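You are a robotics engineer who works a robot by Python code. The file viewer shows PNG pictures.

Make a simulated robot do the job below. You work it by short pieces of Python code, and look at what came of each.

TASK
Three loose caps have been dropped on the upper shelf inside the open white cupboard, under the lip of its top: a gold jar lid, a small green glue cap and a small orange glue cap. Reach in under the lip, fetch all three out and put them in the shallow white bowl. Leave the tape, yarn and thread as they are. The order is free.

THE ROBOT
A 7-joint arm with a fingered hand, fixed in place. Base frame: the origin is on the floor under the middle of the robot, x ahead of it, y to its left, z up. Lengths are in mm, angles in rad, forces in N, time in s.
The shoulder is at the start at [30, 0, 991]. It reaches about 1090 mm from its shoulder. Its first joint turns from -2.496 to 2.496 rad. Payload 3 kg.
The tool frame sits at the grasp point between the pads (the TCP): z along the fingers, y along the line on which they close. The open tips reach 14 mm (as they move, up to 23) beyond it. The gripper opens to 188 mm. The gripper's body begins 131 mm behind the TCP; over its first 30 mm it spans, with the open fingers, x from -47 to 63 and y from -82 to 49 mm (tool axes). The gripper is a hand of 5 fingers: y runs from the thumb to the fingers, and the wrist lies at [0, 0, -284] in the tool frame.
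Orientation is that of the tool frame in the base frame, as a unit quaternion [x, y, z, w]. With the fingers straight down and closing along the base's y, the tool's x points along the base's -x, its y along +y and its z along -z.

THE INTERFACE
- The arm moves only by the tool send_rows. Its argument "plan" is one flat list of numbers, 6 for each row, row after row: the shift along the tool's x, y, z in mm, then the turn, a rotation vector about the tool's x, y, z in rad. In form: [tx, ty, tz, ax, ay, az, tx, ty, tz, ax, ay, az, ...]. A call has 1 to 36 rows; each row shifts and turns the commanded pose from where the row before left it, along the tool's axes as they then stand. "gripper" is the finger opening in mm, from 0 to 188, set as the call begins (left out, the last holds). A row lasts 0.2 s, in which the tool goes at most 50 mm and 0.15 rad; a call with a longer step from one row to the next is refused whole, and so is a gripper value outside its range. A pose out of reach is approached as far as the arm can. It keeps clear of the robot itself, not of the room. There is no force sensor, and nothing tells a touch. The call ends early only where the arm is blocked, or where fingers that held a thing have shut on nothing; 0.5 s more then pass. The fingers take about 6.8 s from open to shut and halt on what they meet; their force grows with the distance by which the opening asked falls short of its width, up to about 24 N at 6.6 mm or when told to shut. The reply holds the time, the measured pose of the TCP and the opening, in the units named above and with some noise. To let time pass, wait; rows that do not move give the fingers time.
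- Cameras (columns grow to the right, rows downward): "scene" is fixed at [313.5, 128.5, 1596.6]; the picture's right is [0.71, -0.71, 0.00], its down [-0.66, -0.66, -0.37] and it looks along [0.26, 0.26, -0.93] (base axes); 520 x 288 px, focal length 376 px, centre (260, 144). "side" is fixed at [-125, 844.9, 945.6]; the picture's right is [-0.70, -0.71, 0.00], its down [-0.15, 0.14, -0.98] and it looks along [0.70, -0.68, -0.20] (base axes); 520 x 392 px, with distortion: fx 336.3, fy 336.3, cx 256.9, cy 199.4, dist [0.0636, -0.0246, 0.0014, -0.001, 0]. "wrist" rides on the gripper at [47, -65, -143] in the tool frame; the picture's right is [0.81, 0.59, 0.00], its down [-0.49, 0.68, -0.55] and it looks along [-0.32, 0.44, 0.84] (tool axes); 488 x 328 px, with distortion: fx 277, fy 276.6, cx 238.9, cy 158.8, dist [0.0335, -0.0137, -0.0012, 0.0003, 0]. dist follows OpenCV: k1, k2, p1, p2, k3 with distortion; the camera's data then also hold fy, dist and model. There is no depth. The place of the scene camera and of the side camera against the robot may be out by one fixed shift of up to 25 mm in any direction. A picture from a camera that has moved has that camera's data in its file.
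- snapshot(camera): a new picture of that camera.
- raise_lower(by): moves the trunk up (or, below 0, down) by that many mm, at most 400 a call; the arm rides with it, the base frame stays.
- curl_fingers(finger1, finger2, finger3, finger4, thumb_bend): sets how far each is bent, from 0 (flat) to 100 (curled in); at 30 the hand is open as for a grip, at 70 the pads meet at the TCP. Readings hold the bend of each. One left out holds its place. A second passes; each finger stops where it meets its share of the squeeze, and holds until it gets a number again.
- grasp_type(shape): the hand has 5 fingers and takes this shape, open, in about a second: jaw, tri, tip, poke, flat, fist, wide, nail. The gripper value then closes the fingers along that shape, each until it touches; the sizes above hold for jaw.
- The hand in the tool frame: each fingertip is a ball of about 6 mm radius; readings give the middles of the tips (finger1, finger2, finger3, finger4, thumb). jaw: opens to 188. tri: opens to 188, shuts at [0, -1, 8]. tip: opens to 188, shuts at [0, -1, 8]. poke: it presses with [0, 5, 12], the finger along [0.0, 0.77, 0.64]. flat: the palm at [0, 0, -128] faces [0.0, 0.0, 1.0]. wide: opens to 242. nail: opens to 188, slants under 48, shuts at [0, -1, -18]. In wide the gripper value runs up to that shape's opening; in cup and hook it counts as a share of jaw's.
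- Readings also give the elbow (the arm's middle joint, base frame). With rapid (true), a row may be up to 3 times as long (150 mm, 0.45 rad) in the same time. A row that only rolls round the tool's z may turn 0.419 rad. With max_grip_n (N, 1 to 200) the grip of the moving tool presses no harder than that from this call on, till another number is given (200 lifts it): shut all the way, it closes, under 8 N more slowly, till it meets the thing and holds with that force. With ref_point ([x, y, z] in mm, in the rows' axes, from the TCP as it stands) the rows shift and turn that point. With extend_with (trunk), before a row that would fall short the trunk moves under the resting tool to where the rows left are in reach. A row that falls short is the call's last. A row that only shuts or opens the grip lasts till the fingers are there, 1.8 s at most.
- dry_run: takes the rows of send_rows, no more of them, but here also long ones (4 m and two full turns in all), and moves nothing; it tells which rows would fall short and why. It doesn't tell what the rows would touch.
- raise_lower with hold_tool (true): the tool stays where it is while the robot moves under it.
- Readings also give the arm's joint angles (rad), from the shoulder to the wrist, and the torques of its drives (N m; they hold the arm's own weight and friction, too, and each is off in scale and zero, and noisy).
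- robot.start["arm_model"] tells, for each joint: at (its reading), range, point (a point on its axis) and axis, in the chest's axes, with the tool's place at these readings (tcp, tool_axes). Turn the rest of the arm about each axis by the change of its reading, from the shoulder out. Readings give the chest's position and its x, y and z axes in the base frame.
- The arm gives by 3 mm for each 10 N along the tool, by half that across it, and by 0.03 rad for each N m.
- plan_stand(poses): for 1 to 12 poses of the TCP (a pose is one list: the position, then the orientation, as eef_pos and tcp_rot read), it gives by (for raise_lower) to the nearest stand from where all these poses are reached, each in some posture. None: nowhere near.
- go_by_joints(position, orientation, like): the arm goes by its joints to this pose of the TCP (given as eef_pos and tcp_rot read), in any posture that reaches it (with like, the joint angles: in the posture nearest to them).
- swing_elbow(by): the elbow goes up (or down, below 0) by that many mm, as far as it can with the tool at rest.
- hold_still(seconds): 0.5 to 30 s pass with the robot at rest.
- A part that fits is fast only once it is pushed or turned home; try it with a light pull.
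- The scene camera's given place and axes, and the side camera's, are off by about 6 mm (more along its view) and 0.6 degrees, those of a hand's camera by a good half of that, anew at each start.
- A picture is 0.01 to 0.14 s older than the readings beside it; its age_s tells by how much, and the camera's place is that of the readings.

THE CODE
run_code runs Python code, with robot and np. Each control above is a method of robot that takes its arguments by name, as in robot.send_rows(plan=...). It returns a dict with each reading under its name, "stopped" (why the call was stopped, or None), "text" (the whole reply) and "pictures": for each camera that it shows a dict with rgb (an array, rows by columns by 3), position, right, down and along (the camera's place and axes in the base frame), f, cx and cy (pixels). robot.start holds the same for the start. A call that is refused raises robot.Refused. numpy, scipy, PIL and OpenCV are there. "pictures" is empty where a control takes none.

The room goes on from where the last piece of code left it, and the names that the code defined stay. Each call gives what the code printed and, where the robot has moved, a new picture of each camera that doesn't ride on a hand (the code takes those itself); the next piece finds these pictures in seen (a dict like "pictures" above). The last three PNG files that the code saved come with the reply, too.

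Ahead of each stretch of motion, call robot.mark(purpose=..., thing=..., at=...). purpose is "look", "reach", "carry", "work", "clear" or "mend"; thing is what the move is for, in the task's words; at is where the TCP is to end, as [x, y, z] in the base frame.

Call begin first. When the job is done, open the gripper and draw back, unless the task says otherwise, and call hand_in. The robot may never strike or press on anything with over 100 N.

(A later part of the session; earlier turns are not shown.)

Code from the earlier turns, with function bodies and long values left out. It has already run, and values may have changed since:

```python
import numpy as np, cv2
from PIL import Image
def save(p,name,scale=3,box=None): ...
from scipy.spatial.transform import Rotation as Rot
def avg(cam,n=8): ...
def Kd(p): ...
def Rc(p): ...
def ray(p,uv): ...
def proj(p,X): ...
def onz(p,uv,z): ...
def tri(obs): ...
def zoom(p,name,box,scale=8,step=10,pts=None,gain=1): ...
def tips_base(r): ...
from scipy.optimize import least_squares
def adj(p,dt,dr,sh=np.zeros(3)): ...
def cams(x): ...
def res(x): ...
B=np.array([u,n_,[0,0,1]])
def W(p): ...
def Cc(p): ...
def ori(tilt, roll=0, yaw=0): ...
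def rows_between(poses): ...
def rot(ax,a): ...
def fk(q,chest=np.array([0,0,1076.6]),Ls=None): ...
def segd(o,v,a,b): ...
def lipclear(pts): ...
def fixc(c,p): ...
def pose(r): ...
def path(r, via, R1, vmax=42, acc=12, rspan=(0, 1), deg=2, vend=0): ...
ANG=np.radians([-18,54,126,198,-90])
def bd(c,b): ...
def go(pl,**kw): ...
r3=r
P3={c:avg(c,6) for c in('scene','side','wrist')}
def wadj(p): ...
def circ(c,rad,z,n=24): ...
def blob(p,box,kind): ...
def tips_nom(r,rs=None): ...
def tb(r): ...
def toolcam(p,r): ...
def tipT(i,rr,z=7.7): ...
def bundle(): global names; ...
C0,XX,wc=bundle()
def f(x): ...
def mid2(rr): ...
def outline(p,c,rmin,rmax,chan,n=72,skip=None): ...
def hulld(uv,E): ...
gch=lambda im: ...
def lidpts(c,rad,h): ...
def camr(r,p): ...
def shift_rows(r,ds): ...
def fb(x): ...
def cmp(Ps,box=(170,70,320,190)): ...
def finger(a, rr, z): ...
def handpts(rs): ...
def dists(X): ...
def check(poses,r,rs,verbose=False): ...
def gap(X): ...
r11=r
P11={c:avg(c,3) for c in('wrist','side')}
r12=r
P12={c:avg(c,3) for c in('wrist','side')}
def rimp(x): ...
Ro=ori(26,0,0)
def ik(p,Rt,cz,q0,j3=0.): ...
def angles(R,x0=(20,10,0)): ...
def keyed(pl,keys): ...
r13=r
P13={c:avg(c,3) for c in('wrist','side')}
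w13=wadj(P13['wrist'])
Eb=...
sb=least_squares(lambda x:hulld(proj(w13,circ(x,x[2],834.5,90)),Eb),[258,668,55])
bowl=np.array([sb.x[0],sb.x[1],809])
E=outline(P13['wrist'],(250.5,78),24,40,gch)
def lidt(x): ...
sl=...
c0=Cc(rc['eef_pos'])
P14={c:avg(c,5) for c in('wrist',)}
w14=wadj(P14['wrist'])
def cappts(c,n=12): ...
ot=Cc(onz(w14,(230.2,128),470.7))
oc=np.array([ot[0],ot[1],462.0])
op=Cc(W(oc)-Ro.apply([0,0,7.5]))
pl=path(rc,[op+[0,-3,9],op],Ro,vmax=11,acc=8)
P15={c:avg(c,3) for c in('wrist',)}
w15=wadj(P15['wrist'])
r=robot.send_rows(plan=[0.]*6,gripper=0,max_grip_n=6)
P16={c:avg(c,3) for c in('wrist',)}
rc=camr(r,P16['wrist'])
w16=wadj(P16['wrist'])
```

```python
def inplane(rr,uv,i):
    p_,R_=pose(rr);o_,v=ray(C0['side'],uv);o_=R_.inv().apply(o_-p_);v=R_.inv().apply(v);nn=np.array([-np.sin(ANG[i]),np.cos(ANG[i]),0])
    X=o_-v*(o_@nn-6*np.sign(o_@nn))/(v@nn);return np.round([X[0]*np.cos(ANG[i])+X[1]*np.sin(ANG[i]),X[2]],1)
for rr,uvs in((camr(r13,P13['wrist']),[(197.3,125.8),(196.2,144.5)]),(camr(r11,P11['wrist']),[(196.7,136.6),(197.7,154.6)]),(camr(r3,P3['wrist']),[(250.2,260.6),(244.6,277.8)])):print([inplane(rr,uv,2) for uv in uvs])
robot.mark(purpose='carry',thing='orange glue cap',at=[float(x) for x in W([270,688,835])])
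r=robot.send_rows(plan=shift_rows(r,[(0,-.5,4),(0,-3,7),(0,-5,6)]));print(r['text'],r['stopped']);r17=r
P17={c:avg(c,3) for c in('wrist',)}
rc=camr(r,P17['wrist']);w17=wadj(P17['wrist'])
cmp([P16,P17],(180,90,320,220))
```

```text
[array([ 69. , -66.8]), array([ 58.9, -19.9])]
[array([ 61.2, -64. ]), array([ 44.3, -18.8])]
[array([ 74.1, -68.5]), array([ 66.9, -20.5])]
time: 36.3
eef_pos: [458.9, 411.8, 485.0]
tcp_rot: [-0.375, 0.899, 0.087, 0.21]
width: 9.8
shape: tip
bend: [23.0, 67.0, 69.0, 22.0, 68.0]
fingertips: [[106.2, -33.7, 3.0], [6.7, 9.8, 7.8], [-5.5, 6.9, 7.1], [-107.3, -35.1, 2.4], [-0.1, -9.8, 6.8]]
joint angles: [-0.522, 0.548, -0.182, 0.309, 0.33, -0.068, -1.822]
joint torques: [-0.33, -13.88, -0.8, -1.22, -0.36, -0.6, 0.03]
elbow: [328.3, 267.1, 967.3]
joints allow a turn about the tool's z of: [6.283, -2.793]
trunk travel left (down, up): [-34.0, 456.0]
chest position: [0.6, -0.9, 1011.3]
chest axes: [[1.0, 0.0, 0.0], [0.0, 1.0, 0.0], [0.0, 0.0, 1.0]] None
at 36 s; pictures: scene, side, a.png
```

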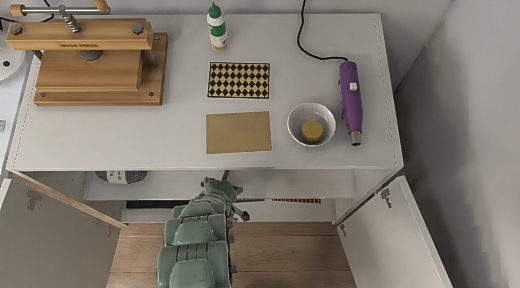

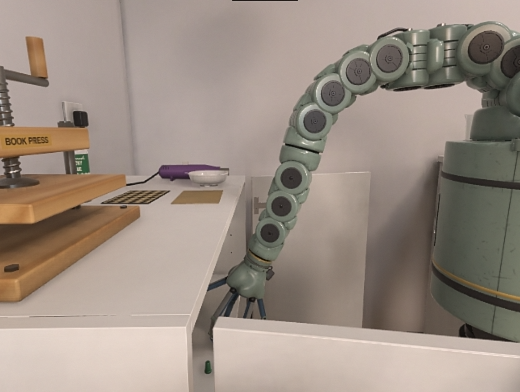

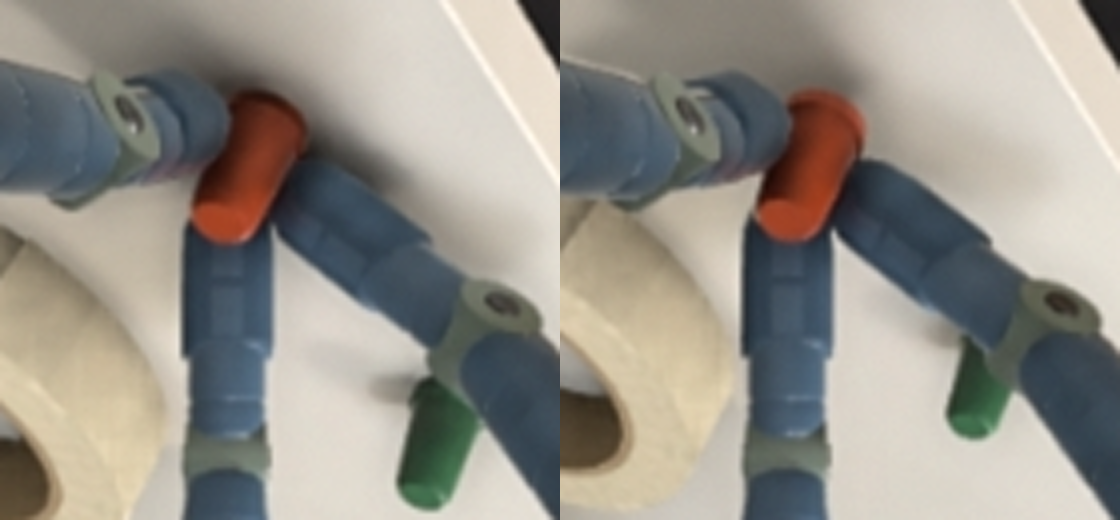

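```python
def finger(a,rr,z):
    k1=[np.interp(rr,[6,16,34,46,100,146],[57,61,69,74,81,90]),np.interp(rr,[6,16,34,46,100,146],[-62,-64,-67,-68.5,-73,-84])]
    k2=[np.interp(rr,[6,16,34,46,100,146],[35,44,59,67,97,126]),np.interp(rr,[6,16,34,46,100,146],[-18,-19,-20,-20.5,-27,-47])]
    K=np.array([[38,-128],k1,k2,[rr,z]]);Q=np.concatenate([p+(q-p)*np.linspace(0,1,10)[:,None] for p,q in zip(K[:-1],K[1:])])
    return np.c_[Q[:,0]*np.cos(a),Q[:,0]*np.sin(a),Q[:,1]]
prof=np.array([[0,807],[22,807.5],[34,811],[42,816],[47,826],[50,835],[55,835]])
prof=np.concatenate([p+(q-p)*np.linspace(0,1,10)[:,None] for p,q in zip(prof[:-1],prof[1:])])
lidc=np.array([263.5,657.2,815])
_d0=dists
def dists(X,_d0=_d0):
    d=_d0(X);c=Cc(X)
    d['lid']=np.hypot(np.maximum(np.hypot(c[:,0]-lidc[0],c[:,1]-lidc[1])-23.7,0),np.maximum(np.abs(c[:,2]-lidc[2])-7,0)).min()-6.5
    return d
# check the model on the release of the lid (finger touched the rim there)
p_,R_=pose(camr(r12,P12['wrist']));b_=bowl.copy();bowl=np.array([263.4,670.3,809]);print(dists(R_.apply(handpts((146,37,34,146,34)))+p_));bowl=b_
HS=[handpts(x) for x in((100,12,9,100,10),(120,13,11,120,12),(146,16,16,146,16))]
q_b=np.array([-.5,.45,.05,.03,0,.5,-1.6])
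for t in(8,11,14):
  for yaw,roll in((-20,-20),(-20,-30),(-20,-10),(-8,-18)):
    Rb=ori(t,roll,yaw);a=np.radians(80)
    p=W([bowl[0]+26.5*np.cos(a),bowl[1]+26.5*np.sin(a),832])-Rb.apply([0,0,7.5])
    ds=[dists(Rb.apply(H)+p) for H in HS];q,e=ik(p,Rb,1015,q_b)
    print(t,yaw,roll,{k:round(min(d[k] for d in ds),1) for k in ds[0] if k!='shelf'},q.round(2),round(e,1))
```

```text
{'top': np.float64(13.810506755766596), 'shelf': np.float64(361.74996965937186), 'gun': np.float64(6.742216230630639), 'bowl': np.float64(-4.705626626462639), 'lid': np.float64(1.5701012976663549)}
8 -20 -20 {'top': np.float64(10.8), 'gun': np.float64(26.9), 'bowl': np.float64(3.1), 'lid': np.float64(1.8)} [-0.44  0.53  0.   -0.1   0.    0.59 -1.92] 14.0
8 -20 -30 {'top': np.float64(12.5), 'gun': np.float64(14.8), 'bowl': np.float64(4.7), 'lid': np.float64(1.3)} [-0.44  0.53  0.   -0.1   0.    0.59 -2.1 ] 14.0
8 -20 -10 {'top': np.float64(9.5), 'gun': np.float64(13.6), 'bowl': np.float64(1.8), 'lid': np.float64(3.3)} [-0.44  0.53  0.   -0.1   0.    0.59 -1.75] 14.0
8 -8 -18 {'top': np.float64(10.5), 'gun': np.float64(15.0), 'bowl': np.float64(4.4), 'lid': np.float64(1.5)} [-0.42  0.53  0.   -0.1   0.03  0.59 -2.1 ] 14.8
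11 -20 -20 {'top': np.float64(6.8), 'gun': np.float64(27.6), 'bowl': np.float64(3.6), 'lid': np.float64(1.2)} [-0.44  0.53  0.   -0.1   0.    0.58 -1.92] 2.2
11 -20 -30 {'top': np.float64(9.0), 'gun': np.float64(14.8), 'bowl': np.float64(5.0), 'lid': np.float64(0.5)} [-0.44  0.53 -0.   -0.1   0.    0.58 -2.1 ] 2.2
11 -20 -10 {'top': np.float64(5.0), 'gun': np.float64(17.7), 'bowl': np.float64(2.3), 'lid': np.float64(2.8)} [-0.44  0.53  0.   -0.1   0.    0.58 -1.75] 2.2
11 -8 -18 {'top': np.float64(6.4), 'gun': np.float64(15.1), 'bowl': np.float64(4.9), 'lid': np.float64(0.8)} [-0.42  0.53  0.   -0.1   0.05  0.58 -2.11] 3.3
14 -20 -20 {'top': np.float64(2.7), 'gun': np.float64(28.3), 'bowl': np.float64(4.0), 'lid': np.float64(0.6)} [-0.43  0.45 -0.    0.04  0.    0.46 -1.92] 0.0
14 -20 -30 {'top': np.float64(5.6), 'gun': np.float64(14.9), 'bowl': np.float64(5.3), 'lid': np.float64(-0.2)} [-0.39  0.45 -0.03  0.04  0.01  0.46 -2.08] 0.0
14 -20 -10 {'top': np.float64(0.4), 'gun': np.float64(21.5), 'bowl': np.float64(2.8), 'lid': np.float64(2.4)} [-0.47  0.45  0.02  0.04 -0.01  0.46 -1.76] 0.0
14 -8 -18 {'top': np.float64(2.2), 'gun': np.float64(15.3), 'bowl': np.float64(5.4), 'lid': np.float64(0.2)} [-0.38  0.45 -0.02  0.03  0.06  0.47 -2.12] 0.0
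at 36 s; pictures: none, as the robot has not moved
```

```python
Rb=ori(14,-26,-20);a=np.radians(78)
bpW=W([bowl[0]+28.5*np.cos(a),bowl[1]+28.5*np.sin(a),834.5])-Rb.apply([0,0,7.5]);bp=Cc(bpW)
ds=[dists(Rb.apply(H)+bpW) for H in HS];print(bp,{k:round(min(d[k] for d in ds),1) for k in ds[0]})
c0=Cc(rc['eef_pos'])
pl=path(rc,[c0+[0,-50,32],(90,412,665),(170,412,850),(240,570,925),bp+[-4,-14,58],bp+[0,0,20]],Rb,vmax=42,acc=9)
pl=keyed(pl,[(.06,26,0,0),(.42,18,-12,-13),(.9,14,-26,-20),(1,14,-26,-20)])
check(pl,r,(125,12,9,125,10),True)
check(pl+[(bpW,Rb)],r,(100,12,9,100,10))
```

```text
[266.327 690.445 841.777] {'top': np.float64(6.9), 'shelf': np.float64(360.9), 'gun': np.float64(19.6), 'bowl': np.float64(5.1), 'lid': np.float64(2.7)}
[ 34. 614. 485.] [-0.52  0.55 -0.18  0.31  0.33 -0.07 -1.82] {'top': 160, 'shelf': 19, 'gun': 319, 'bowl': 266, 'lid': 272, 'armlip': 49, '-ik': 0}
[ 34. 610. 488.] [-0.5   0.54 -0.2   0.32  0.33 -0.07 -1.8 ] {'top': 157, 'shelf': 22, 'gun': 319, 'bowl': 264, 'lid': 271, 'armlip': 52, '-ik': 0}
[ 34. 598. 496.] [-0.45  0.53 -0.25  0.34  0.32 -0.08 -1.74] {'top': 150, 'shelf': 29, 'gun': 318, 'bowl': 259, 'lid': 266, 'armlip': 59, '-ik': 0}
[ 37. 580. 509.] [-0.37  0.51 -0.34  0.36  0.28 -0.1  -1.6 ] {'top': 137, 'shelf': 44, 'gun': 317, 'bowl': 250, 'lid': 257, 'armlip': 69, '-ik': 0}
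[ 41. 556. 528.] [-0.39  0.47 -0.36  0.41  0.12 -0.13 -1.34] {'top': 123, 'shelf': 69, 'gun': 315, 'bowl': 237, 'lid': 244, 'armlip': 81, '-ik': 0}
[ 49. 527. 554.] [-0.51  0.43 -0.3   0.47 -0.02 -0.17 -1.22] {'top': 109, 'shelf': 105, 'gun': 298, 'bowl': 222, 'lid': 230, 'armlip': 98, '-ik': 0}
[ 58. 498. 581.] [-0.58  0.39 -0.25  0.52 -0.08 -0.19 -1.18] {'top': 94, 'shelf': 143, 'gun': 281, 'bowl': 207, 'lid': 214, 'armlip': 120, '-ik': 0}
[ 69. 470. 610.] [-0.62  0.35 -0.22  0.56 -0.14 -0.19 -1.17] {'top': 83, 'shelf': 182, 'gun': 264, 'bowl': 192, 'lid': 200, 'armlip': 143, '-ik': 0}
[ 82. 446. 642.] [-0.62  0.31 -0.18  0.59 -0.2  -0.18 -1.18] {'top': 71, 'shelf': 221, 'gun': 246, 'bowl': 177, 'lid': 186, 'armlip': 165, '-ik': 0}
[ 96. 428. 676.] [-0.61  0.26 -0.15  0.62 -0.28 -0.16 -1.21] {'top': 60, 'shelf': 260, 'gun': 226, 'bowl': 160, 'lid': 169, 'armlip': 188, '-ik': 0}
[111. 417. 713.] [-0.57  0.22 -0.11  0.62 -0.36 -0.12 -1.25] {'top': 47, 'shelf': 296, 'gun': 205, 'bowl': 139, 'lid': 151, 'armlip': 211, '-ik': 0}
[127. 412. 750.] [-0.52  0.17 -0.05  0.62 -0.45 -0.06 -1.31] {'top': 43, 'shelf': 331, 'gun': 184, 'bowl': 117, 'lid': 136, 'armlip': 233, '-ik': 0}
[144. 414. 788.] [-0.47  0.14  0.01  0.6  -0.52  0.   -1.39] {'top': 45, 'shelf': 363, 'gun': 167, 'bowl': 98, 'lid': 124, 'armlip': 253, '-ik': 0}
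[162. 425. 823.] [-0.46  0.12  0.09  0.57 -0.57  0.08 -1.47] {'top': 61, 'shelf': 391, 'gun': 151, 'bowl': 83, 'lid': 112, 'armlip': 270, '-ik': 0}
[180. 445. 854.] [-0.48  0.12  0.16  0.53 -0.6   0.15 -1.55] {'top': 82, 'shelf': 413, 'gun': 137, 'bowl': 75, 'lid': 104, 'armlip': 281, '-ik': 0}
[197. 474. 878.] [-0.55  0.13  0.21  0.47 -0.6   0.22 -1.64] {'top': 104, 'shelf': 428, 'gun': 127, 'bowl': 76, 'lid': 99, 'armlip': 286, '-ik': 0}
[213. 508. 895.] [-0.63  0.16  0.25  0.4  -0.58  0.27 -1.74] {'top': 97, 'shelf': 437, 'gun': 123, 'bowl': 88, 'lid': 102, 'armlip': 287, '-ik': 0}
[227. 545. 908.] [-0.72  0.19  0.28  0.33 -0.53  0.33 -1.85] {'top': 94, 'shelf': 444, 'gun': 122, 'bowl': 86, 'lid': 113, 'armlip': 288, '-ik': 0}
[240. 582. 915.] [-0.79  0.24  0.29  0.25 -0.45  0.37 -1.97] {'top': 95, 'shelf': 449, 'gun': 106, 'bowl': 71, 'lid': 94, 'armlip': 288, '-ik': 0}
[249. 615. 914.] [-0.83  0.29  0.28  0.17 -0.34  0.42 -2.07] {'top': 94, 'shelf': 447, 'gun': 94, 'bowl': 63, 'lid': 80, 'armlip': 284, '-ik': 0}
[255. 643. 906.] [-0.83  0.35  0.26  0.1  -0.23  0.46 -2.12] {'top': 86, 'shelf': 435, 'gun': 84, 'bowl': 58, 'lid': 68, 'armlip': 277, '-ik': 0}
[260. 664. 896.] [-0.8   0.4   0.24  0.04 -0.14  0.5  -2.14] {'top': 70, 'shelf': 422, 'gun': 63, 'bowl': 57, 'lid': 57, 'armlip': 266, '-ik': 0}
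[263. 678. 883.] [-0.76  0.45  0.21 -0.01 -0.07  0.53 -2.14] {'top': 55, 'shelf': 409, 'gun': 45, 'bowl': 44, 'lid': 45, 'armlip': 254, '-ik': 0}
[265. 686. 872.] [-0.72  0.47  0.19 -0.04 -0.03  0.55 -2.13] {'top': 43, 'shelf': 398, 'gun': 34, 'bowl': 31, 'lid': 34, 'armlip': 243, '-ik': 0}
[266. 689. 865.] [-0.7   0.49  0.18 -0.06 -0.02  0.55 -2.12] {'top': 36, 'shelf': 390, 'gun': 28, 'bowl': 23, 'lid': 26, 'armlip': 235, '-ik': 0}
[266. 690. 862.] [-0.69  0.49  0.17 -0.06 -0.01  0.55 -2.12] {'top': 33, 'shelf': 387, 'gun': 26, 'bowl': 20, 'lid': 24, 'armlip': 232, '-ik': 0}
25 rows; max 41.3 0.032 {'top': 32.8, 'shelf': 18.8, 'gun': 26.0, 'bowl': 19.9, 'lid': 23.5, 'armlip': 48.9, '-ik': -0.0}
every row is in reach
26 rows; max 41.3 0.032 {'top': 6.9, 'shelf': 18.8, 'gun': 19.6, 'bowl': 9.2, 'lid': 4.1, 'armlip': 48.9, '-ik': -0.0}
every row is in reach
at 36 s; pictures: scene, side
```

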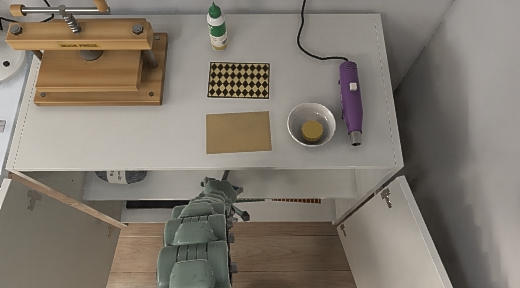

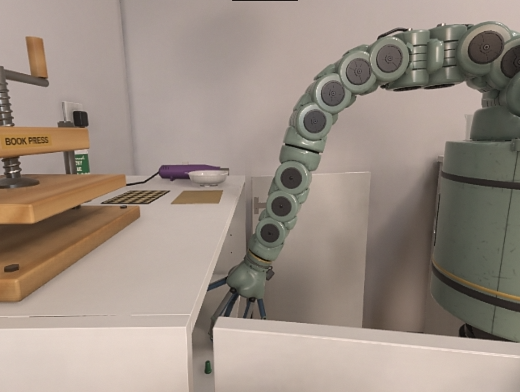

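```python
robot.mark(purpose='carry',thing='orange glue cap',at=[float(x) for x in bpW])
r=go(pl);r18=r
P18={c:avg(c,3) for c in('wrist','side')}
rc=camr(r,P18['wrist']);w18=wadj(P18['wrist']);print(Cc(rc['eef_pos']));print(Cc(tips_base(rc)))
zoom(w18,'a.png',(130,0,400,220),5,pts=np.r_[proj(w18,circ(bowl,54.5,834.5,36)),proj(w18,circ(lidc,23.7,821.5,18))],step=10)
zoom(P18['side'],'b.png',(150,100,280,200),9,pts=proj(C0['side'],tips_base(rc)))
```

```text
time: 41.9
eef_pos: [677.5, 303.4, 862.7]
tcp_rot: [-0.43, 0.895, -0.003, 0.121]
width: 8.9
shape: tip
bend: [25.0, 68.0, 69.0, 25.0, 68.0]
fingertips: [[103.1, -32.6, 5.0], [6.7, 9.8, 7.8], [-5.5, 6.9, 7.1], [-101.8, -33.3, 5.4], [-0.1, -9.8, 6.8]]
joint angles: [-0.588, 0.485, 0.099, -0.052, -0.014, 0.55, -2.08]
joint torques: [-0.94, -17.1, -1.48, -4.96, -0.08, -0.22, 0.04]
elbow: [416.2, 197.2, 1159.9]
joints allow a turn about the tool's z of: [5.061, -1.047]
trunk travel left (down, up): [-34.0, 456.0]
chest position: [0.7, -1.0, 1010.9]
chest axes: [[1.0, 0.0, 0.0], [0.0, 1.0, 0.0001], [0.0, -0.0001, 1.0]]
stopped None TCP [265.538 693.215 862.7  ] err [1.398 2.518 0.923] 0.006082329769657256
[265.642 692.74  864.571]
[[310.262 596.907 841.277]
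 [257.376 687.054 854.514]
 [258.775 699.008 858.104]
 [287.27  795.856 884.586]
 [275.903 695.28  859.044]]
at 42 s; pictures: scene, side, a.png, b.png
```

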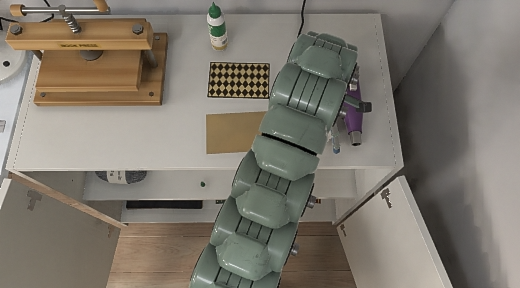

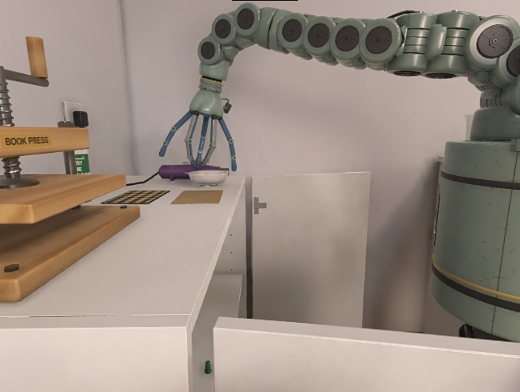

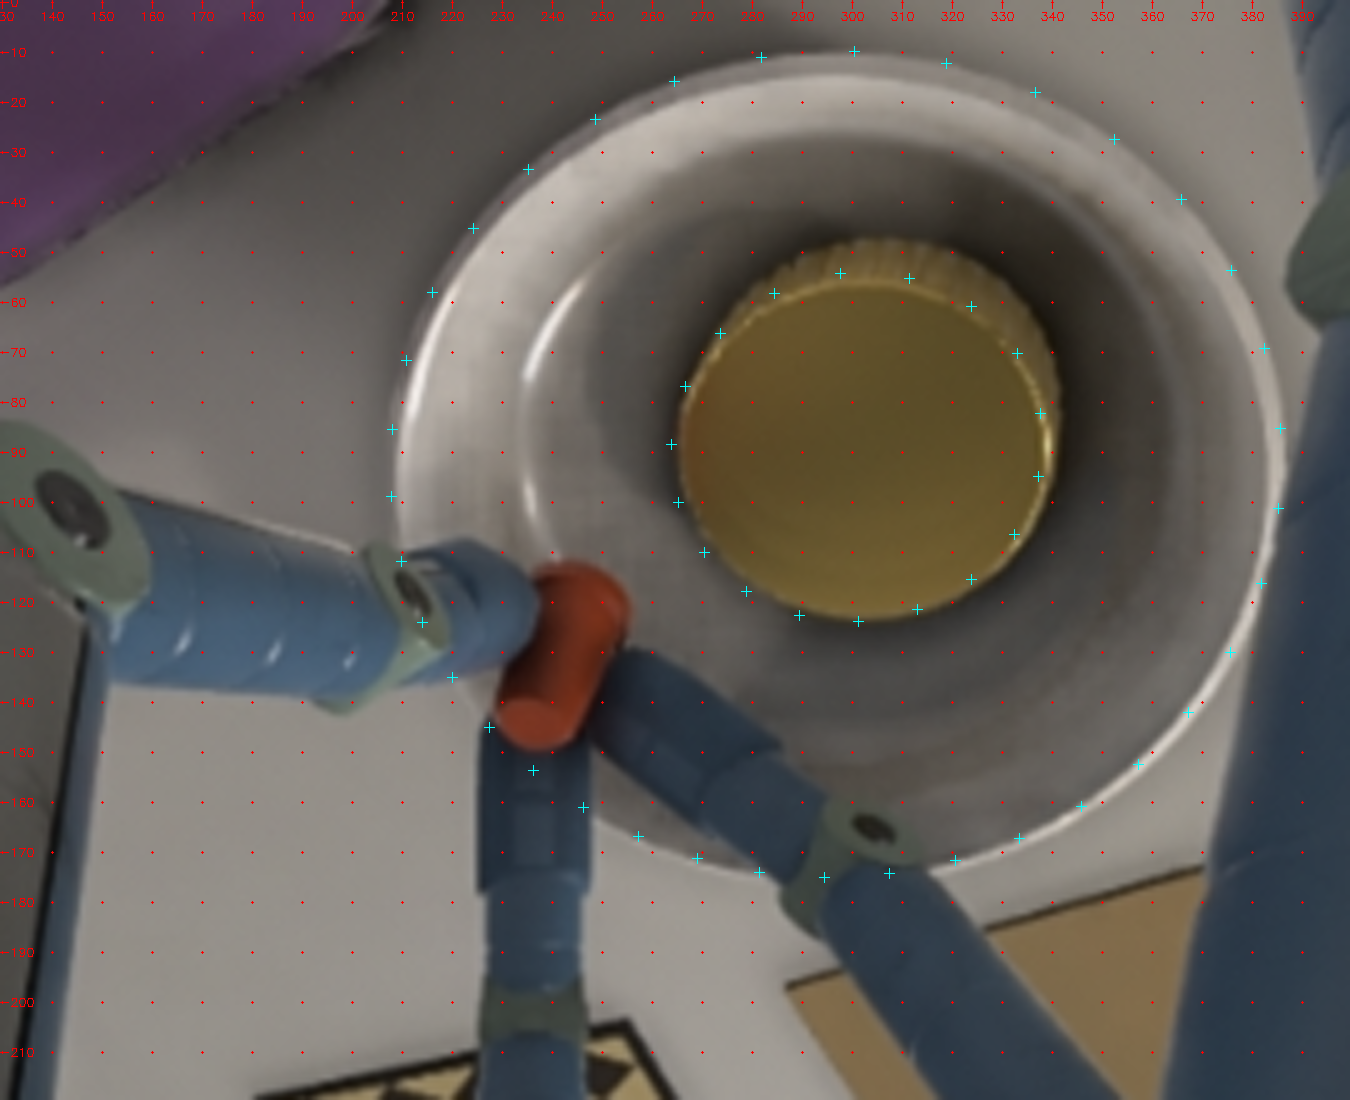

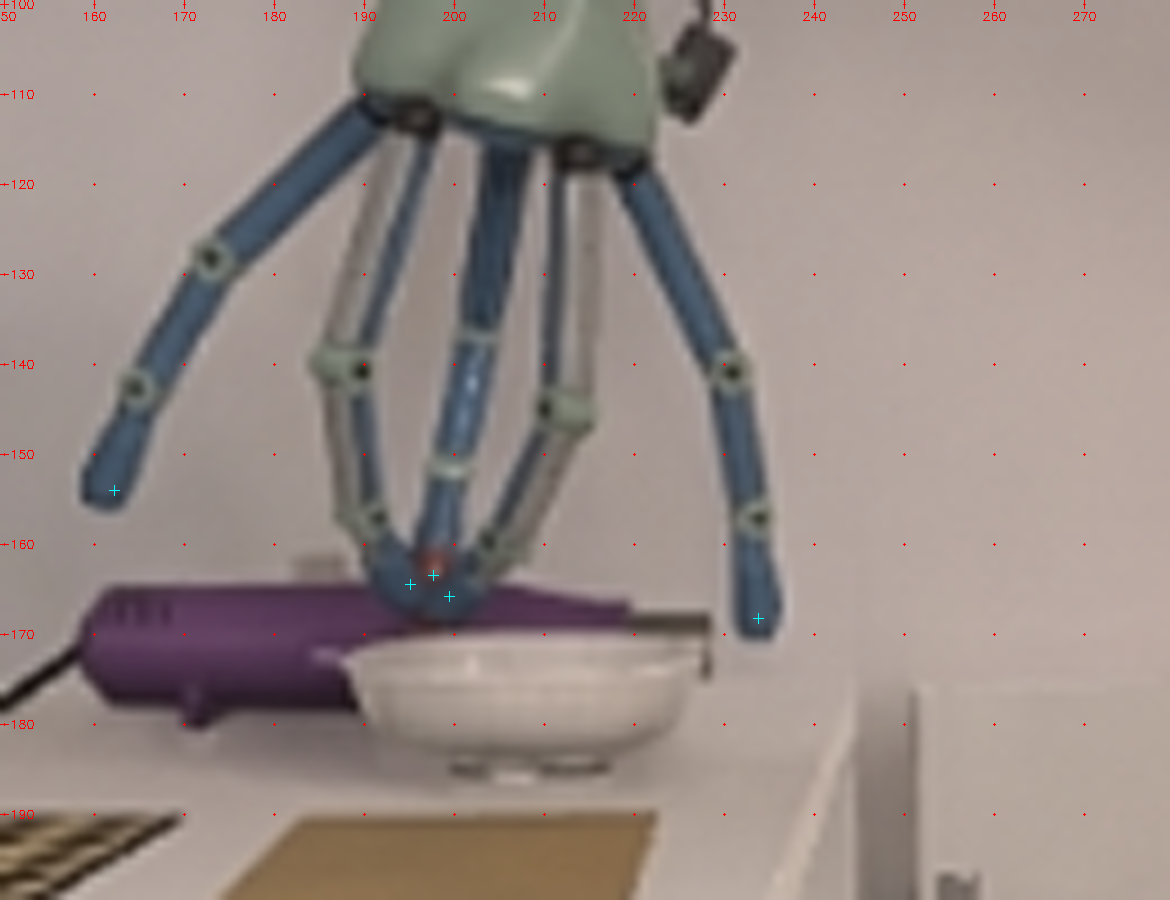

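```python
pl=path(rc,[bp+[0,-.5,.7]],Rb,vmax=11,acc=8)
r=go(pl)
robot.mark(purpose='clear',thing='orange glue cap',at=[float(x) for x in bpW])
r=robot.send_rows(plan=[0.]*6,gripper=20);print(r['text'],r['stopped']);r19=r
P19={c:avg(c,3) for c in('wrist','side')}
rc=camr(r,P19['wrist']);w19=wadj(P19['wrist']);print(Cc(rc['eef_pos']));print(Cc(tips_base(rc)))
zoom(w19,'a.png',(130,0,400,220),5,pts=np.r_[proj(w19,circ(bowl,54.5,834.5,36)),proj(w19,circ(lidc,23.7,821.5,18))],step=10)
zoom(P19['side'],'b.png',(150,100,280,200),9,pts=proj(C0['side'],tips_base(rc)))
ims=[cv2.resize(np.clip(P['wrist']['rgb'][160:230,260:310]*1.8,0,255).astype(np.uint8),None,fx=10,fy=10,interpolation=cv2.INTER_CUBIC).copy() for P in(P14,P15,P17)]
for im,ww in zip(ims,(w14,w15,w17)):
    for u_,v_ in proj(ww,cappts([-35.2,630,449.2])):cv2.drawMarker(im,(int((u_-260+.5)*10),int((v_-160+.5)*10)),(0,255,255),0,10,1)
Image.fromarray(np.hstack(ims)).save('c.png')
```

```text
time: 43.2
eef_pos: [675.1, 301.0, 839.9]
tcp_rot: [-0.43, 0.894, 0.0, 0.123]
width: 8.7
shape: tip
bend: [25.0, 68.0, 69.0, 25.0, 68.0]
fingertips: [[103.1, -32.6, 5.0], [6.7, 9.8, 7.8], [-5.5, 6.9, 7.1], [-101.8, -33.3, 5.4], [-0.1, -9.8, 6.8]]
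joint angles: [-0.609, 0.456, 0.115, 0.017, -0.031, 0.483, -2.089]
joint torques: [-0.2, -17.3, -1.03, -4.14, -0.27, -0.3, 0.04]
elbow: [414.7, 192.5, 1168.1]
joints allow a turn about the tool's z of: [5.061, -1.047]
trunk travel left (down, up): [-34.0, 456.0]
chest position: [0.6, -0.9, 1010.9]
chest axes: [[1.0, 0.0, 0.0], [0.0, 1.0, 0.0], [0.0, 0.0, 1.0]]
stopped None TCP [265.533 689.821 839.9  ] err [-0.649  0.472 -2.577] 0.0058928229612480055
time: 44.8
eef_pos: [675.4, 301.1, 839.9]
tcp_rot: [-0.429, 0.895, -0.002, 0.124]
width: 18.9
shape: tip
bend: [0.0, 66.0, 66.0, 1.0, 66.0]
fingertips: [[136.6, -44.1, -16.2], [9.8, 12.9, 7.8], [-10.2, 13.2, 7.9], [-132.8, -43.4, -14.3], [0.4, -15.1, 7.4]]
joint angles: [-0.609, 0.456, 0.115, 0.017, -0.031, 0.483, -2.089]
joint torques: [-0.23, -17.48, -1.25, -4.08, -0.17, -0.4, 0.06]
elbow: [414.7, 192.5, 1168.1]
joints allow a turn about the tool's z of: [5.061, -1.047]
trunk travel left (down, up): [-34.0, 456.0]
chest position: [0.6, -0.9, 1010.9]
chest axes: [[1.0, 0.0, 0.0], [0.0, 1.0, 0.0], [0.0, 0.0, 1.0]] None
[265.996 689.641 840.212]
[[323.918 557.629 831.015]
 [255.004 680.716 829.13 ]
 [252.427 700.099 833.343]
 [292.558 819.157 887.582]
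 [281.611 692.335 834.569]]
at 45 s; pictures: scene, side, a.png, b.png, c.png
```

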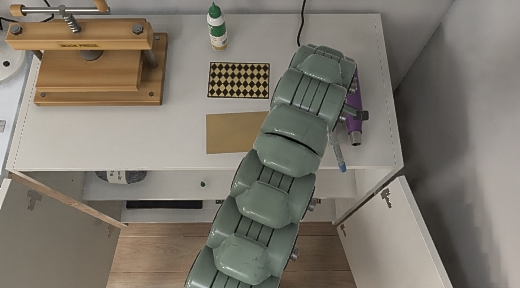

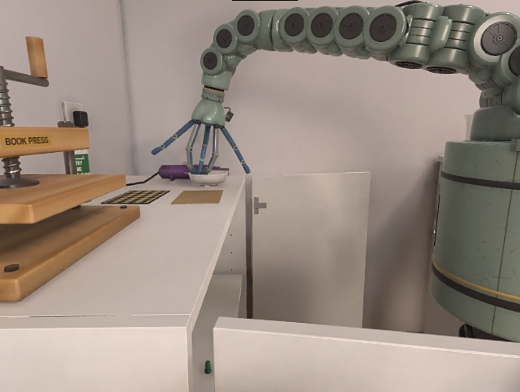

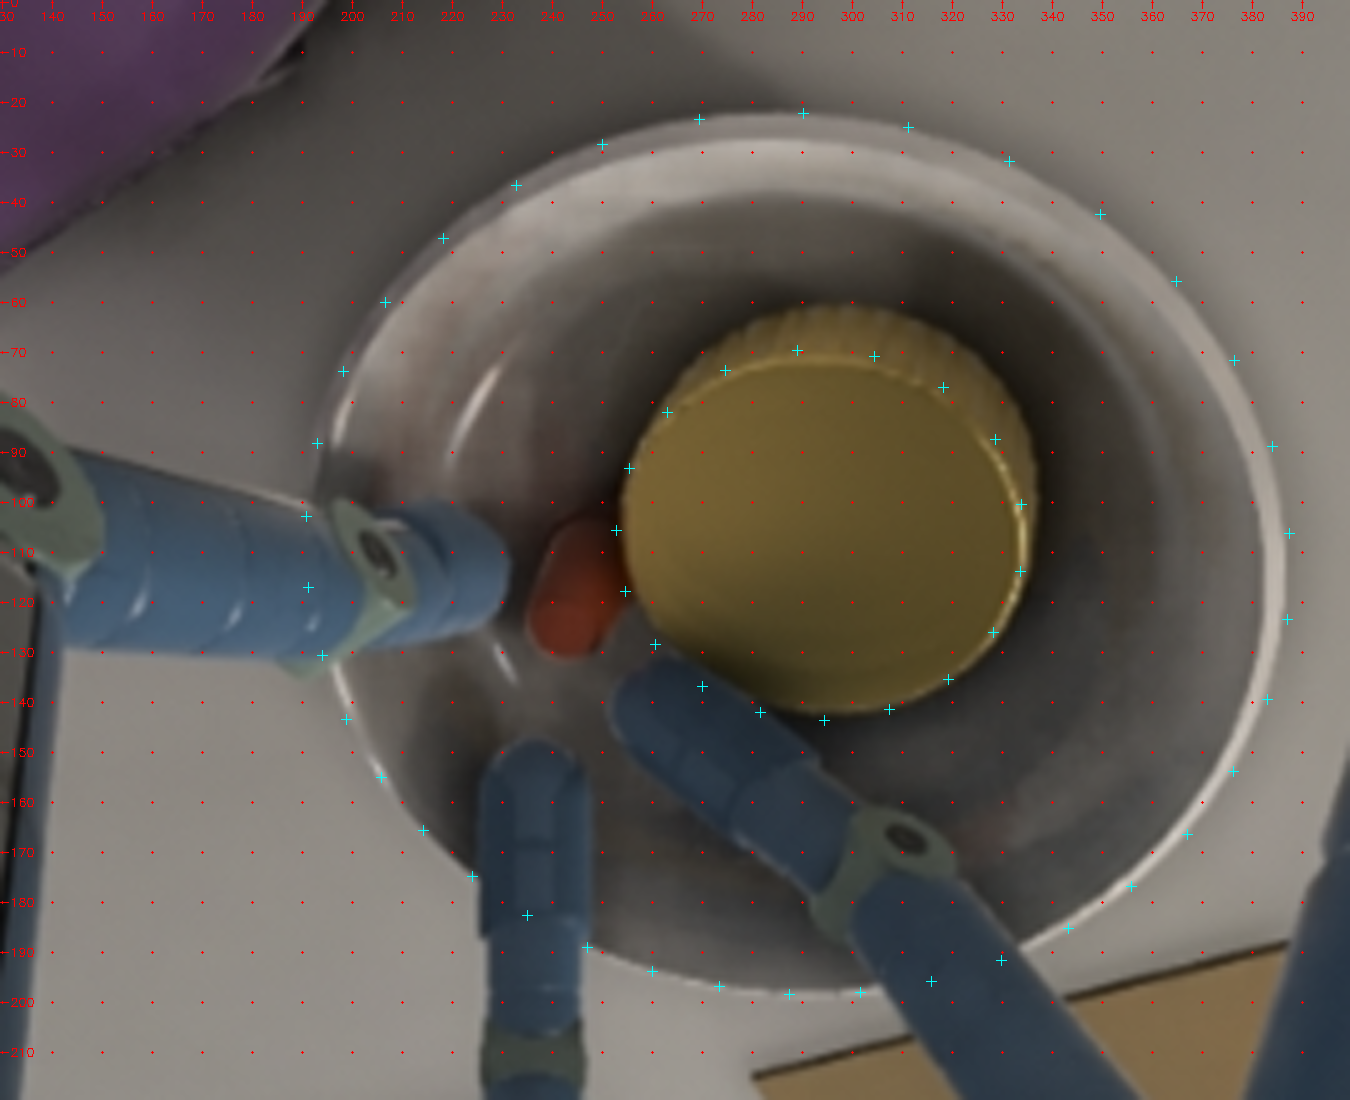

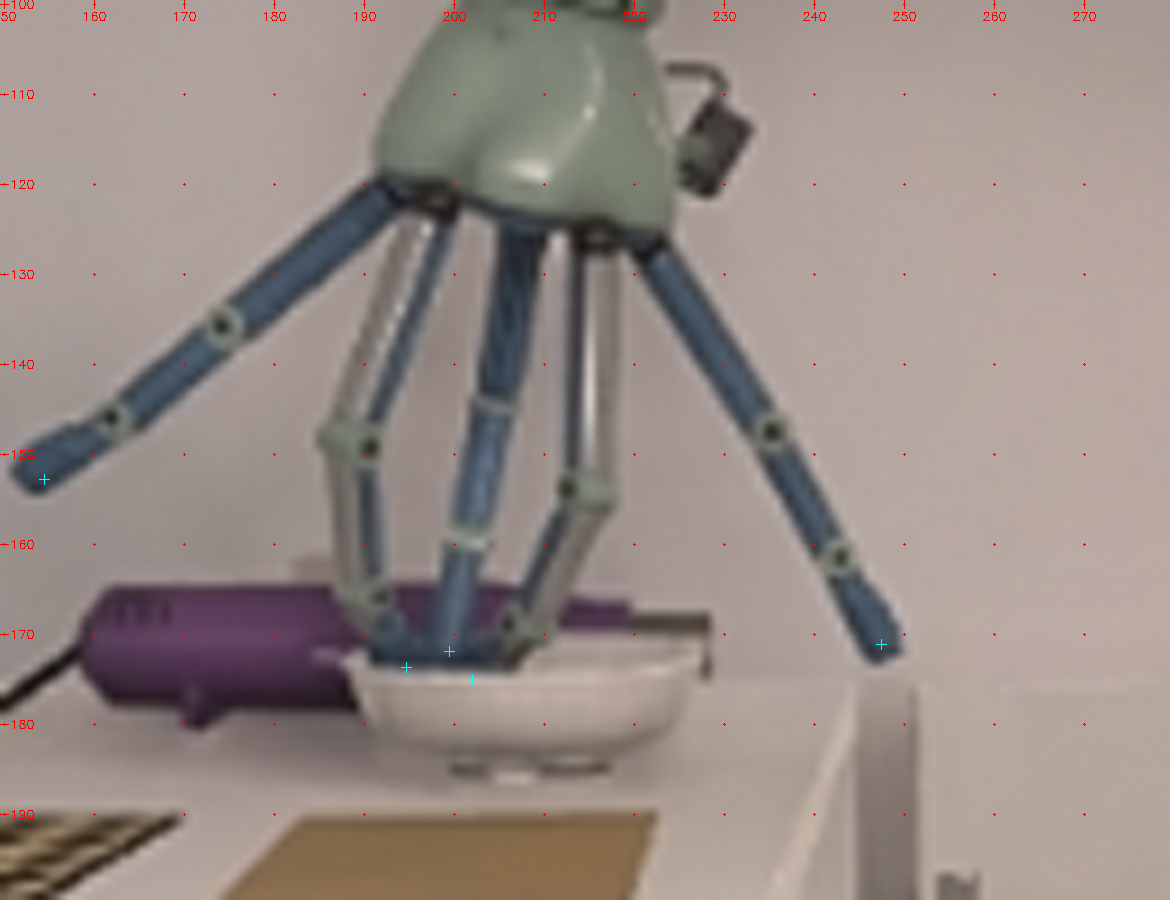

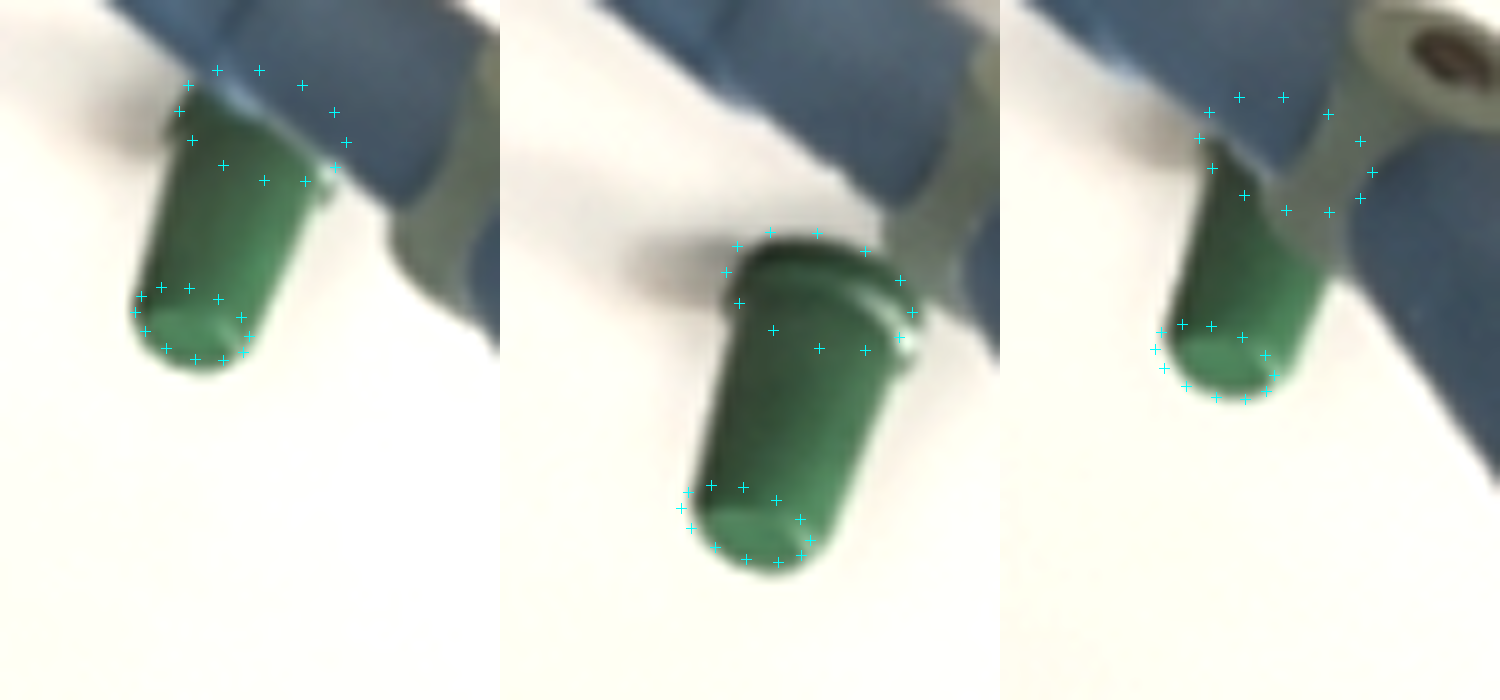

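```python
Rn=ori(26,0,5);nc=np.array([-36.3,630,462.0]);npz=Cc(W(nc)-Rn.apply([0,0,7.5]))
c0=Cc(rc['eef_pos'])
pl=path(rc,[c0+[0,-3,36],c0+[-14,-55,82],(165,415,875),(55,417,680),(-28,550,530),npz+[1,-12,22]],Rn,vmax=45,acc=10)
pl=keyed(pl,[(.04,*angles(pl[0][1])),(.42,15,-18,-14),(.62,17,-12,-6),(.93,26,0,5),(1,26,0,5)])
check(pl,r,(146,20,20,146,20),True)
assert 'every row' in robot.dry_run(plan=rows_between(pl))['text']
assert min(dists(R.apply(handpts((146,20,20,146,20)))+p)['top'] for p,R in pl[4:])>28
robot.mark(purpose='reach',thing='green glue cap',at=[float(x) for x in W(npz)])
```

```text
[266. 690. 840.] [-0.61  0.46  0.12  0.02 -0.03  0.49 -2.09] {'top': 18, 'shelf': 372, 'gun': 27, 'bowl': 2, 'lid': 0, 'armlip': 210, '-ik': 0}
[266. 689. 846.] [-0.61  0.46  0.11  0.01 -0.03  0.49 -2.09] {'top': 24, 'shelf': 378, 'gun': 30, 'bowl': 6, 'lid': 6, 'armlip': 216, '-ik': 0}
[265. 686. 861.] [-0.61  0.44  0.11  0.02 -0.04  0.5  -2.09] {'top': 40, 'shelf': 394, 'gun': 41, 'bowl': 18, 'lid': 21, 'armlip': 232, '-ik': 0}
[263. 674. 884.] [-0.61  0.41  0.12  0.05 -0.06  0.49 -2.08] {'top': 62, 'shelf': 416, 'gun': 58, 'bowl': 42, 'lid': 44, 'armlip': 254, '-ik': 0}
[255. 648. 906.] [-0.6   0.35  0.12  0.13 -0.11  0.45 -2.06] {'top': 84, 'shelf': 438, 'gun': 78, 'bowl': 55, 'lid': 66, 'armlip': 276, '-ik': 0}
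[240. 607. 910.] [-0.57  0.28  0.11  0.23 -0.15  0.38 -2.02] {'top': 89, 'shelf': 443, 'gun': 92, 'bowl': 61, 'lid': 80, 'armlip': 281, '-ik': 0}
[224. 565. 906.] [-0.54  0.22  0.1   0.31 -0.17  0.32 -1.97] {'top': 87, 'shelf': 439, 'gun': 111, 'bowl': 71, 'lid': 97, 'armlip': 282, '-ik': 0}
[208. 524. 898.] [-0.5   0.18  0.08  0.39 -0.17  0.27 -1.94] {'top': 90, 'shelf': 437, 'gun': 137, 'bowl': 97, 'lid': 125, 'armlip': 284, '-ik': 0}
[190. 485. 886.] [-0.47  0.14  0.07  0.45 -0.17  0.22 -1.91] {'top': 102, 'shelf': 433, 'gun': 145, 'bowl': 100, 'lid': 117, 'armlip': 288, '-ik': 0}
[169. 452. 865.] [-0.47  0.12  0.05  0.51 -0.16  0.16 -1.88] {'top': 111, 'shelf': 421, 'gun': 153, 'bowl': 90, 'lid': 116, 'armlip': 286, '-ik': 0}
[146. 428. 835.] [-0.48  0.11  0.03  0.56 -0.13  0.1  -1.85] {'top': 83, 'shelf': 400, 'gun': 166, 'bowl': 89, 'lid': 119, 'armlip': 276, '-ik': 0}
[122. 417. 799.] [-0.53  0.13  0.02  0.6  -0.1   0.03 -1.82] {'top': 52, 'shelf': 371, 'gun': 184, 'bowl': 97, 'lid': 128, 'armlip': 257, '-ik': 0}
[100. 417. 760.] [-0.58  0.16  0.    0.61 -0.08 -0.03 -1.8 ] {'top': 23, 'shelf': 336, 'gun': 205, 'bowl': 114, 'lid': 141, 'armlip': 233, '-ik': 0}
[ 78. 422. 721.] [-0.64  0.21 -0.    0.62 -0.05 -0.08 -1.77] {'top': 13, 'shelf': 300, 'gun': 229, 'bowl': 138, 'lid': 159, 'armlip': 208, '-ik': 0}
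[ 57. 434. 684.] [-0.7   0.25 -0.    0.61 -0.01 -0.12 -1.75] {'top': 29, 'shelf': 261, 'gun': 255, 'bowl': 165, 'lid': 181, 'armlip': 182, '-ik': 0}
[ 37. 452. 648.] [-0.75  0.3   0.01  0.59  0.01 -0.15 -1.73] {'top': 47, 'shelf': 222, 'gun': 281, 'bowl': 192, 'lid': 203, 'armlip': 158, '-ik': 0}
[ 19. 476. 614.] [-0.8   0.35  0.02  0.56  0.02 -0.17 -1.72] {'top': 66, 'shelf': 182, 'gun': 305, 'bowl': 215, 'lid': 226, 'armlip': 136, '-ik': 0}
[  2. 503. 584.] [-0.84  0.39  0.04  0.52  0.01 -0.18 -1.7 ] {'top': 84, 'shelf': 142, 'gun': 327, 'bowl': 236, 'lid': 248, 'armlip': 114, '-ik': 0}
[-11. 529. 557.] [-0.88  0.43  0.05  0.48 -0.01 -0.17 -1.66] {'top': 102, 'shelf': 106, 'gun': 344, 'bowl': 256, 'lid': 266, 'armlip': 95, '-ik': 0}
[-21. 553. 536.] [-0.91  0.46  0.06  0.44 -0.03 -0.15 -1.62] {'top': 116, 'shelf': 77, 'gun': 349, 'bowl': 272, 'lid': 283, 'armlip': 81, '-ik': 0}
[-27. 574. 519.] [-0.93  0.49  0.05  0.4  -0.03 -0.13 -1.59] {'top': 128, 'shelf': 54, 'gun': 352, 'bowl': 285, 'lid': 296, 'armlip': 70, '-ik': 0}
[-31. 591. 506.] [-0.93  0.51  0.04  0.37 -0.03 -0.1  -1.57] {'top': 139, 'shelf': 38, 'gun': 355, 'bowl': 293, 'lid': 301, 'armlip': 60, '-ik': 0}
[-34. 604. 498.] [-0.93  0.52  0.04  0.34 -0.04 -0.09 -1.56] {'top': 147, 'shelf': 30, 'gun': 357, 'bowl': 293, 'lid': 301, 'armlip': 52, '-ik': 0}
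[-35. 612. 493.] [-0.92  0.53  0.03  0.33 -0.04 -0.07 -1.55] {'top': 152, 'shelf': 25, 'gun': 358, 'bowl': 293, 'lid': 301, 'armlip': 47, '-ik': 0}
[-35. 615. 491.] [-0.92  0.54  0.03  0.32 -0.04 -0.07 -1.55] {'top': 154, 'shelf': 23, 'gun': 358, 'bowl': 293, 'lid': 301, 'armlip': 45, '-ik': 0}
24 rows; max 44.9 0.041 {'top': 13.4, 'shelf': 22.7, 'gun': 26.6, 'bowl': 2.4, 'lid': -0.0, 'armlip': 45.2, '-ik': -0.0}
every row is in reach
Traceback (most recent call last):
  File "code44", line 8, in <module>
    assert min(dists(R.apply(handpts((146,20,20,146,20)))+p)['top'] for p,R in pl[4:])>28
           ^^^^^^^^^^^^^^^^^^^^^^^^^^^^^^^^^^^^^^^^^^^^^^^^^^^^^^^^^^^^^^^^^^^^^^^^^^^^^^
AssertionError
at 45 s; pictures: scene, side
```

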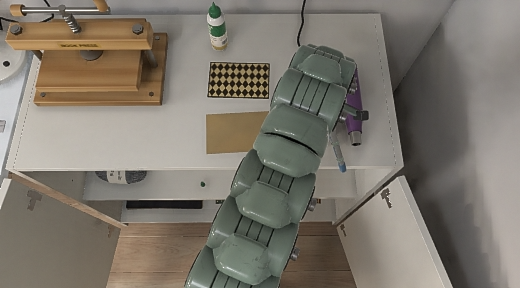

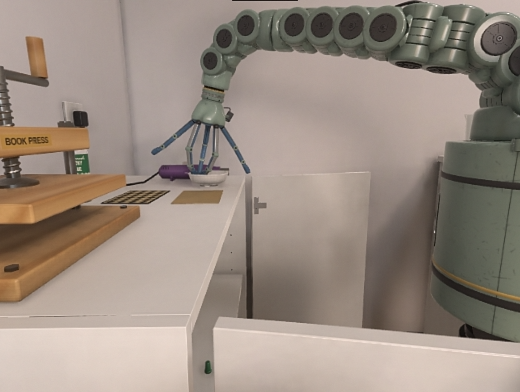

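```python
pl=path(rc,[c0+[0,-3,36],c0+[-14,-55,82],(165,392,875),(60,397,675),(-28,550,530),npz+[1,-12,22]],Rn,vmax=45,acc=10)
pl=keyed(pl,[(.04,*angles(pl[0][1])),(.42,12,-8,-15),(.6,13,0,-9),(.93,26,0,5),(1,26,0,5)])
check(pl,r,(146,20,20,146,20))
assert 'every row' in robot.dry_run(plan=rows_between(pl))['text']
m=min(dists(R.apply(handpts((146,20,20,146,20)))+p)['top'] for p,R in pl[4:]);print(m);assert m>30
robot.mark(purpose='reach',thing='green glue cap',at=[float(x) for x in W(npz)])
r=go(pl,gripper=27);r20=r
P20={c:avg(c,5) for c in('wrist','scene')}
rc=camr(r,P20['wrist']);w20=wadj(P20['wrist']);print(Cc(rc['eef_pos']))
save(w20,'b.png',3)
zoom(w20,'a.png',(190,70,300,190),10,pts=np.r_[proj(w20,cappts([nc[0],nc[1],449.2])),proj(C0['T'],tips_nom(r))],gain=1.6)
zoom(P20['scene'],'c.png',(280,95,345,155),14,pts=proj(C0['scene'],circ(bowl,54.5,834.5)),step=5)
```

```text
25 rows; max 44.3 0.072 {'top': 18.5, 'shelf': 22.7, 'gun': 26.6, 'bowl': 2.4, 'lid': -0.0, 'armlip': 45.2, '-ik': -0.0}
every row is in reach
46.042465147797316
time: 50.4
eef_pos: [408.5, 460.0, 491.7]
tcp_rot: [-0.412, 0.883, 0.094, 0.205]
width: 26.4
shape: tip
bend: [0.0, 64.0, 64.0, 0.0, 64.0]
fingertips: [[137.8, -44.7, -17.7], [11.8, 16.3, 8.1], [-11.9, 16.1, 8.5], [-137.0, -44.3, -17.2], [-0.4, -19.6, 8.3]]
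joint angles: [-0.792, 0.536, -0.075, 0.321, 0.178, -0.068, -1.684]
joint torques: [0.02, -13.51, -0.29, -1.39, -0.27, -0.6, 0.08]
elbow: [284.3, 308.6, 974.0]
joints allow a turn about the tool's z of: [6.283, -2.618]
trunk travel left (down, up): [-34.0, 456.0]
chest position: [0.1, 0.2, 1007.6]
chest axes: [[1.0, 0.0, 0.0], [0.0, 1.0, 0.0], [0.0, 0.0, 1.0]]
stopped None TCP [-35.522 614.175 491.7  ] err [-0.748 -0.031  0.959] 0.0035317520764822554
[-34.464 615.347 491.757]
at 50 s; pictures: scene, side, b.png, a.png, c.png
```

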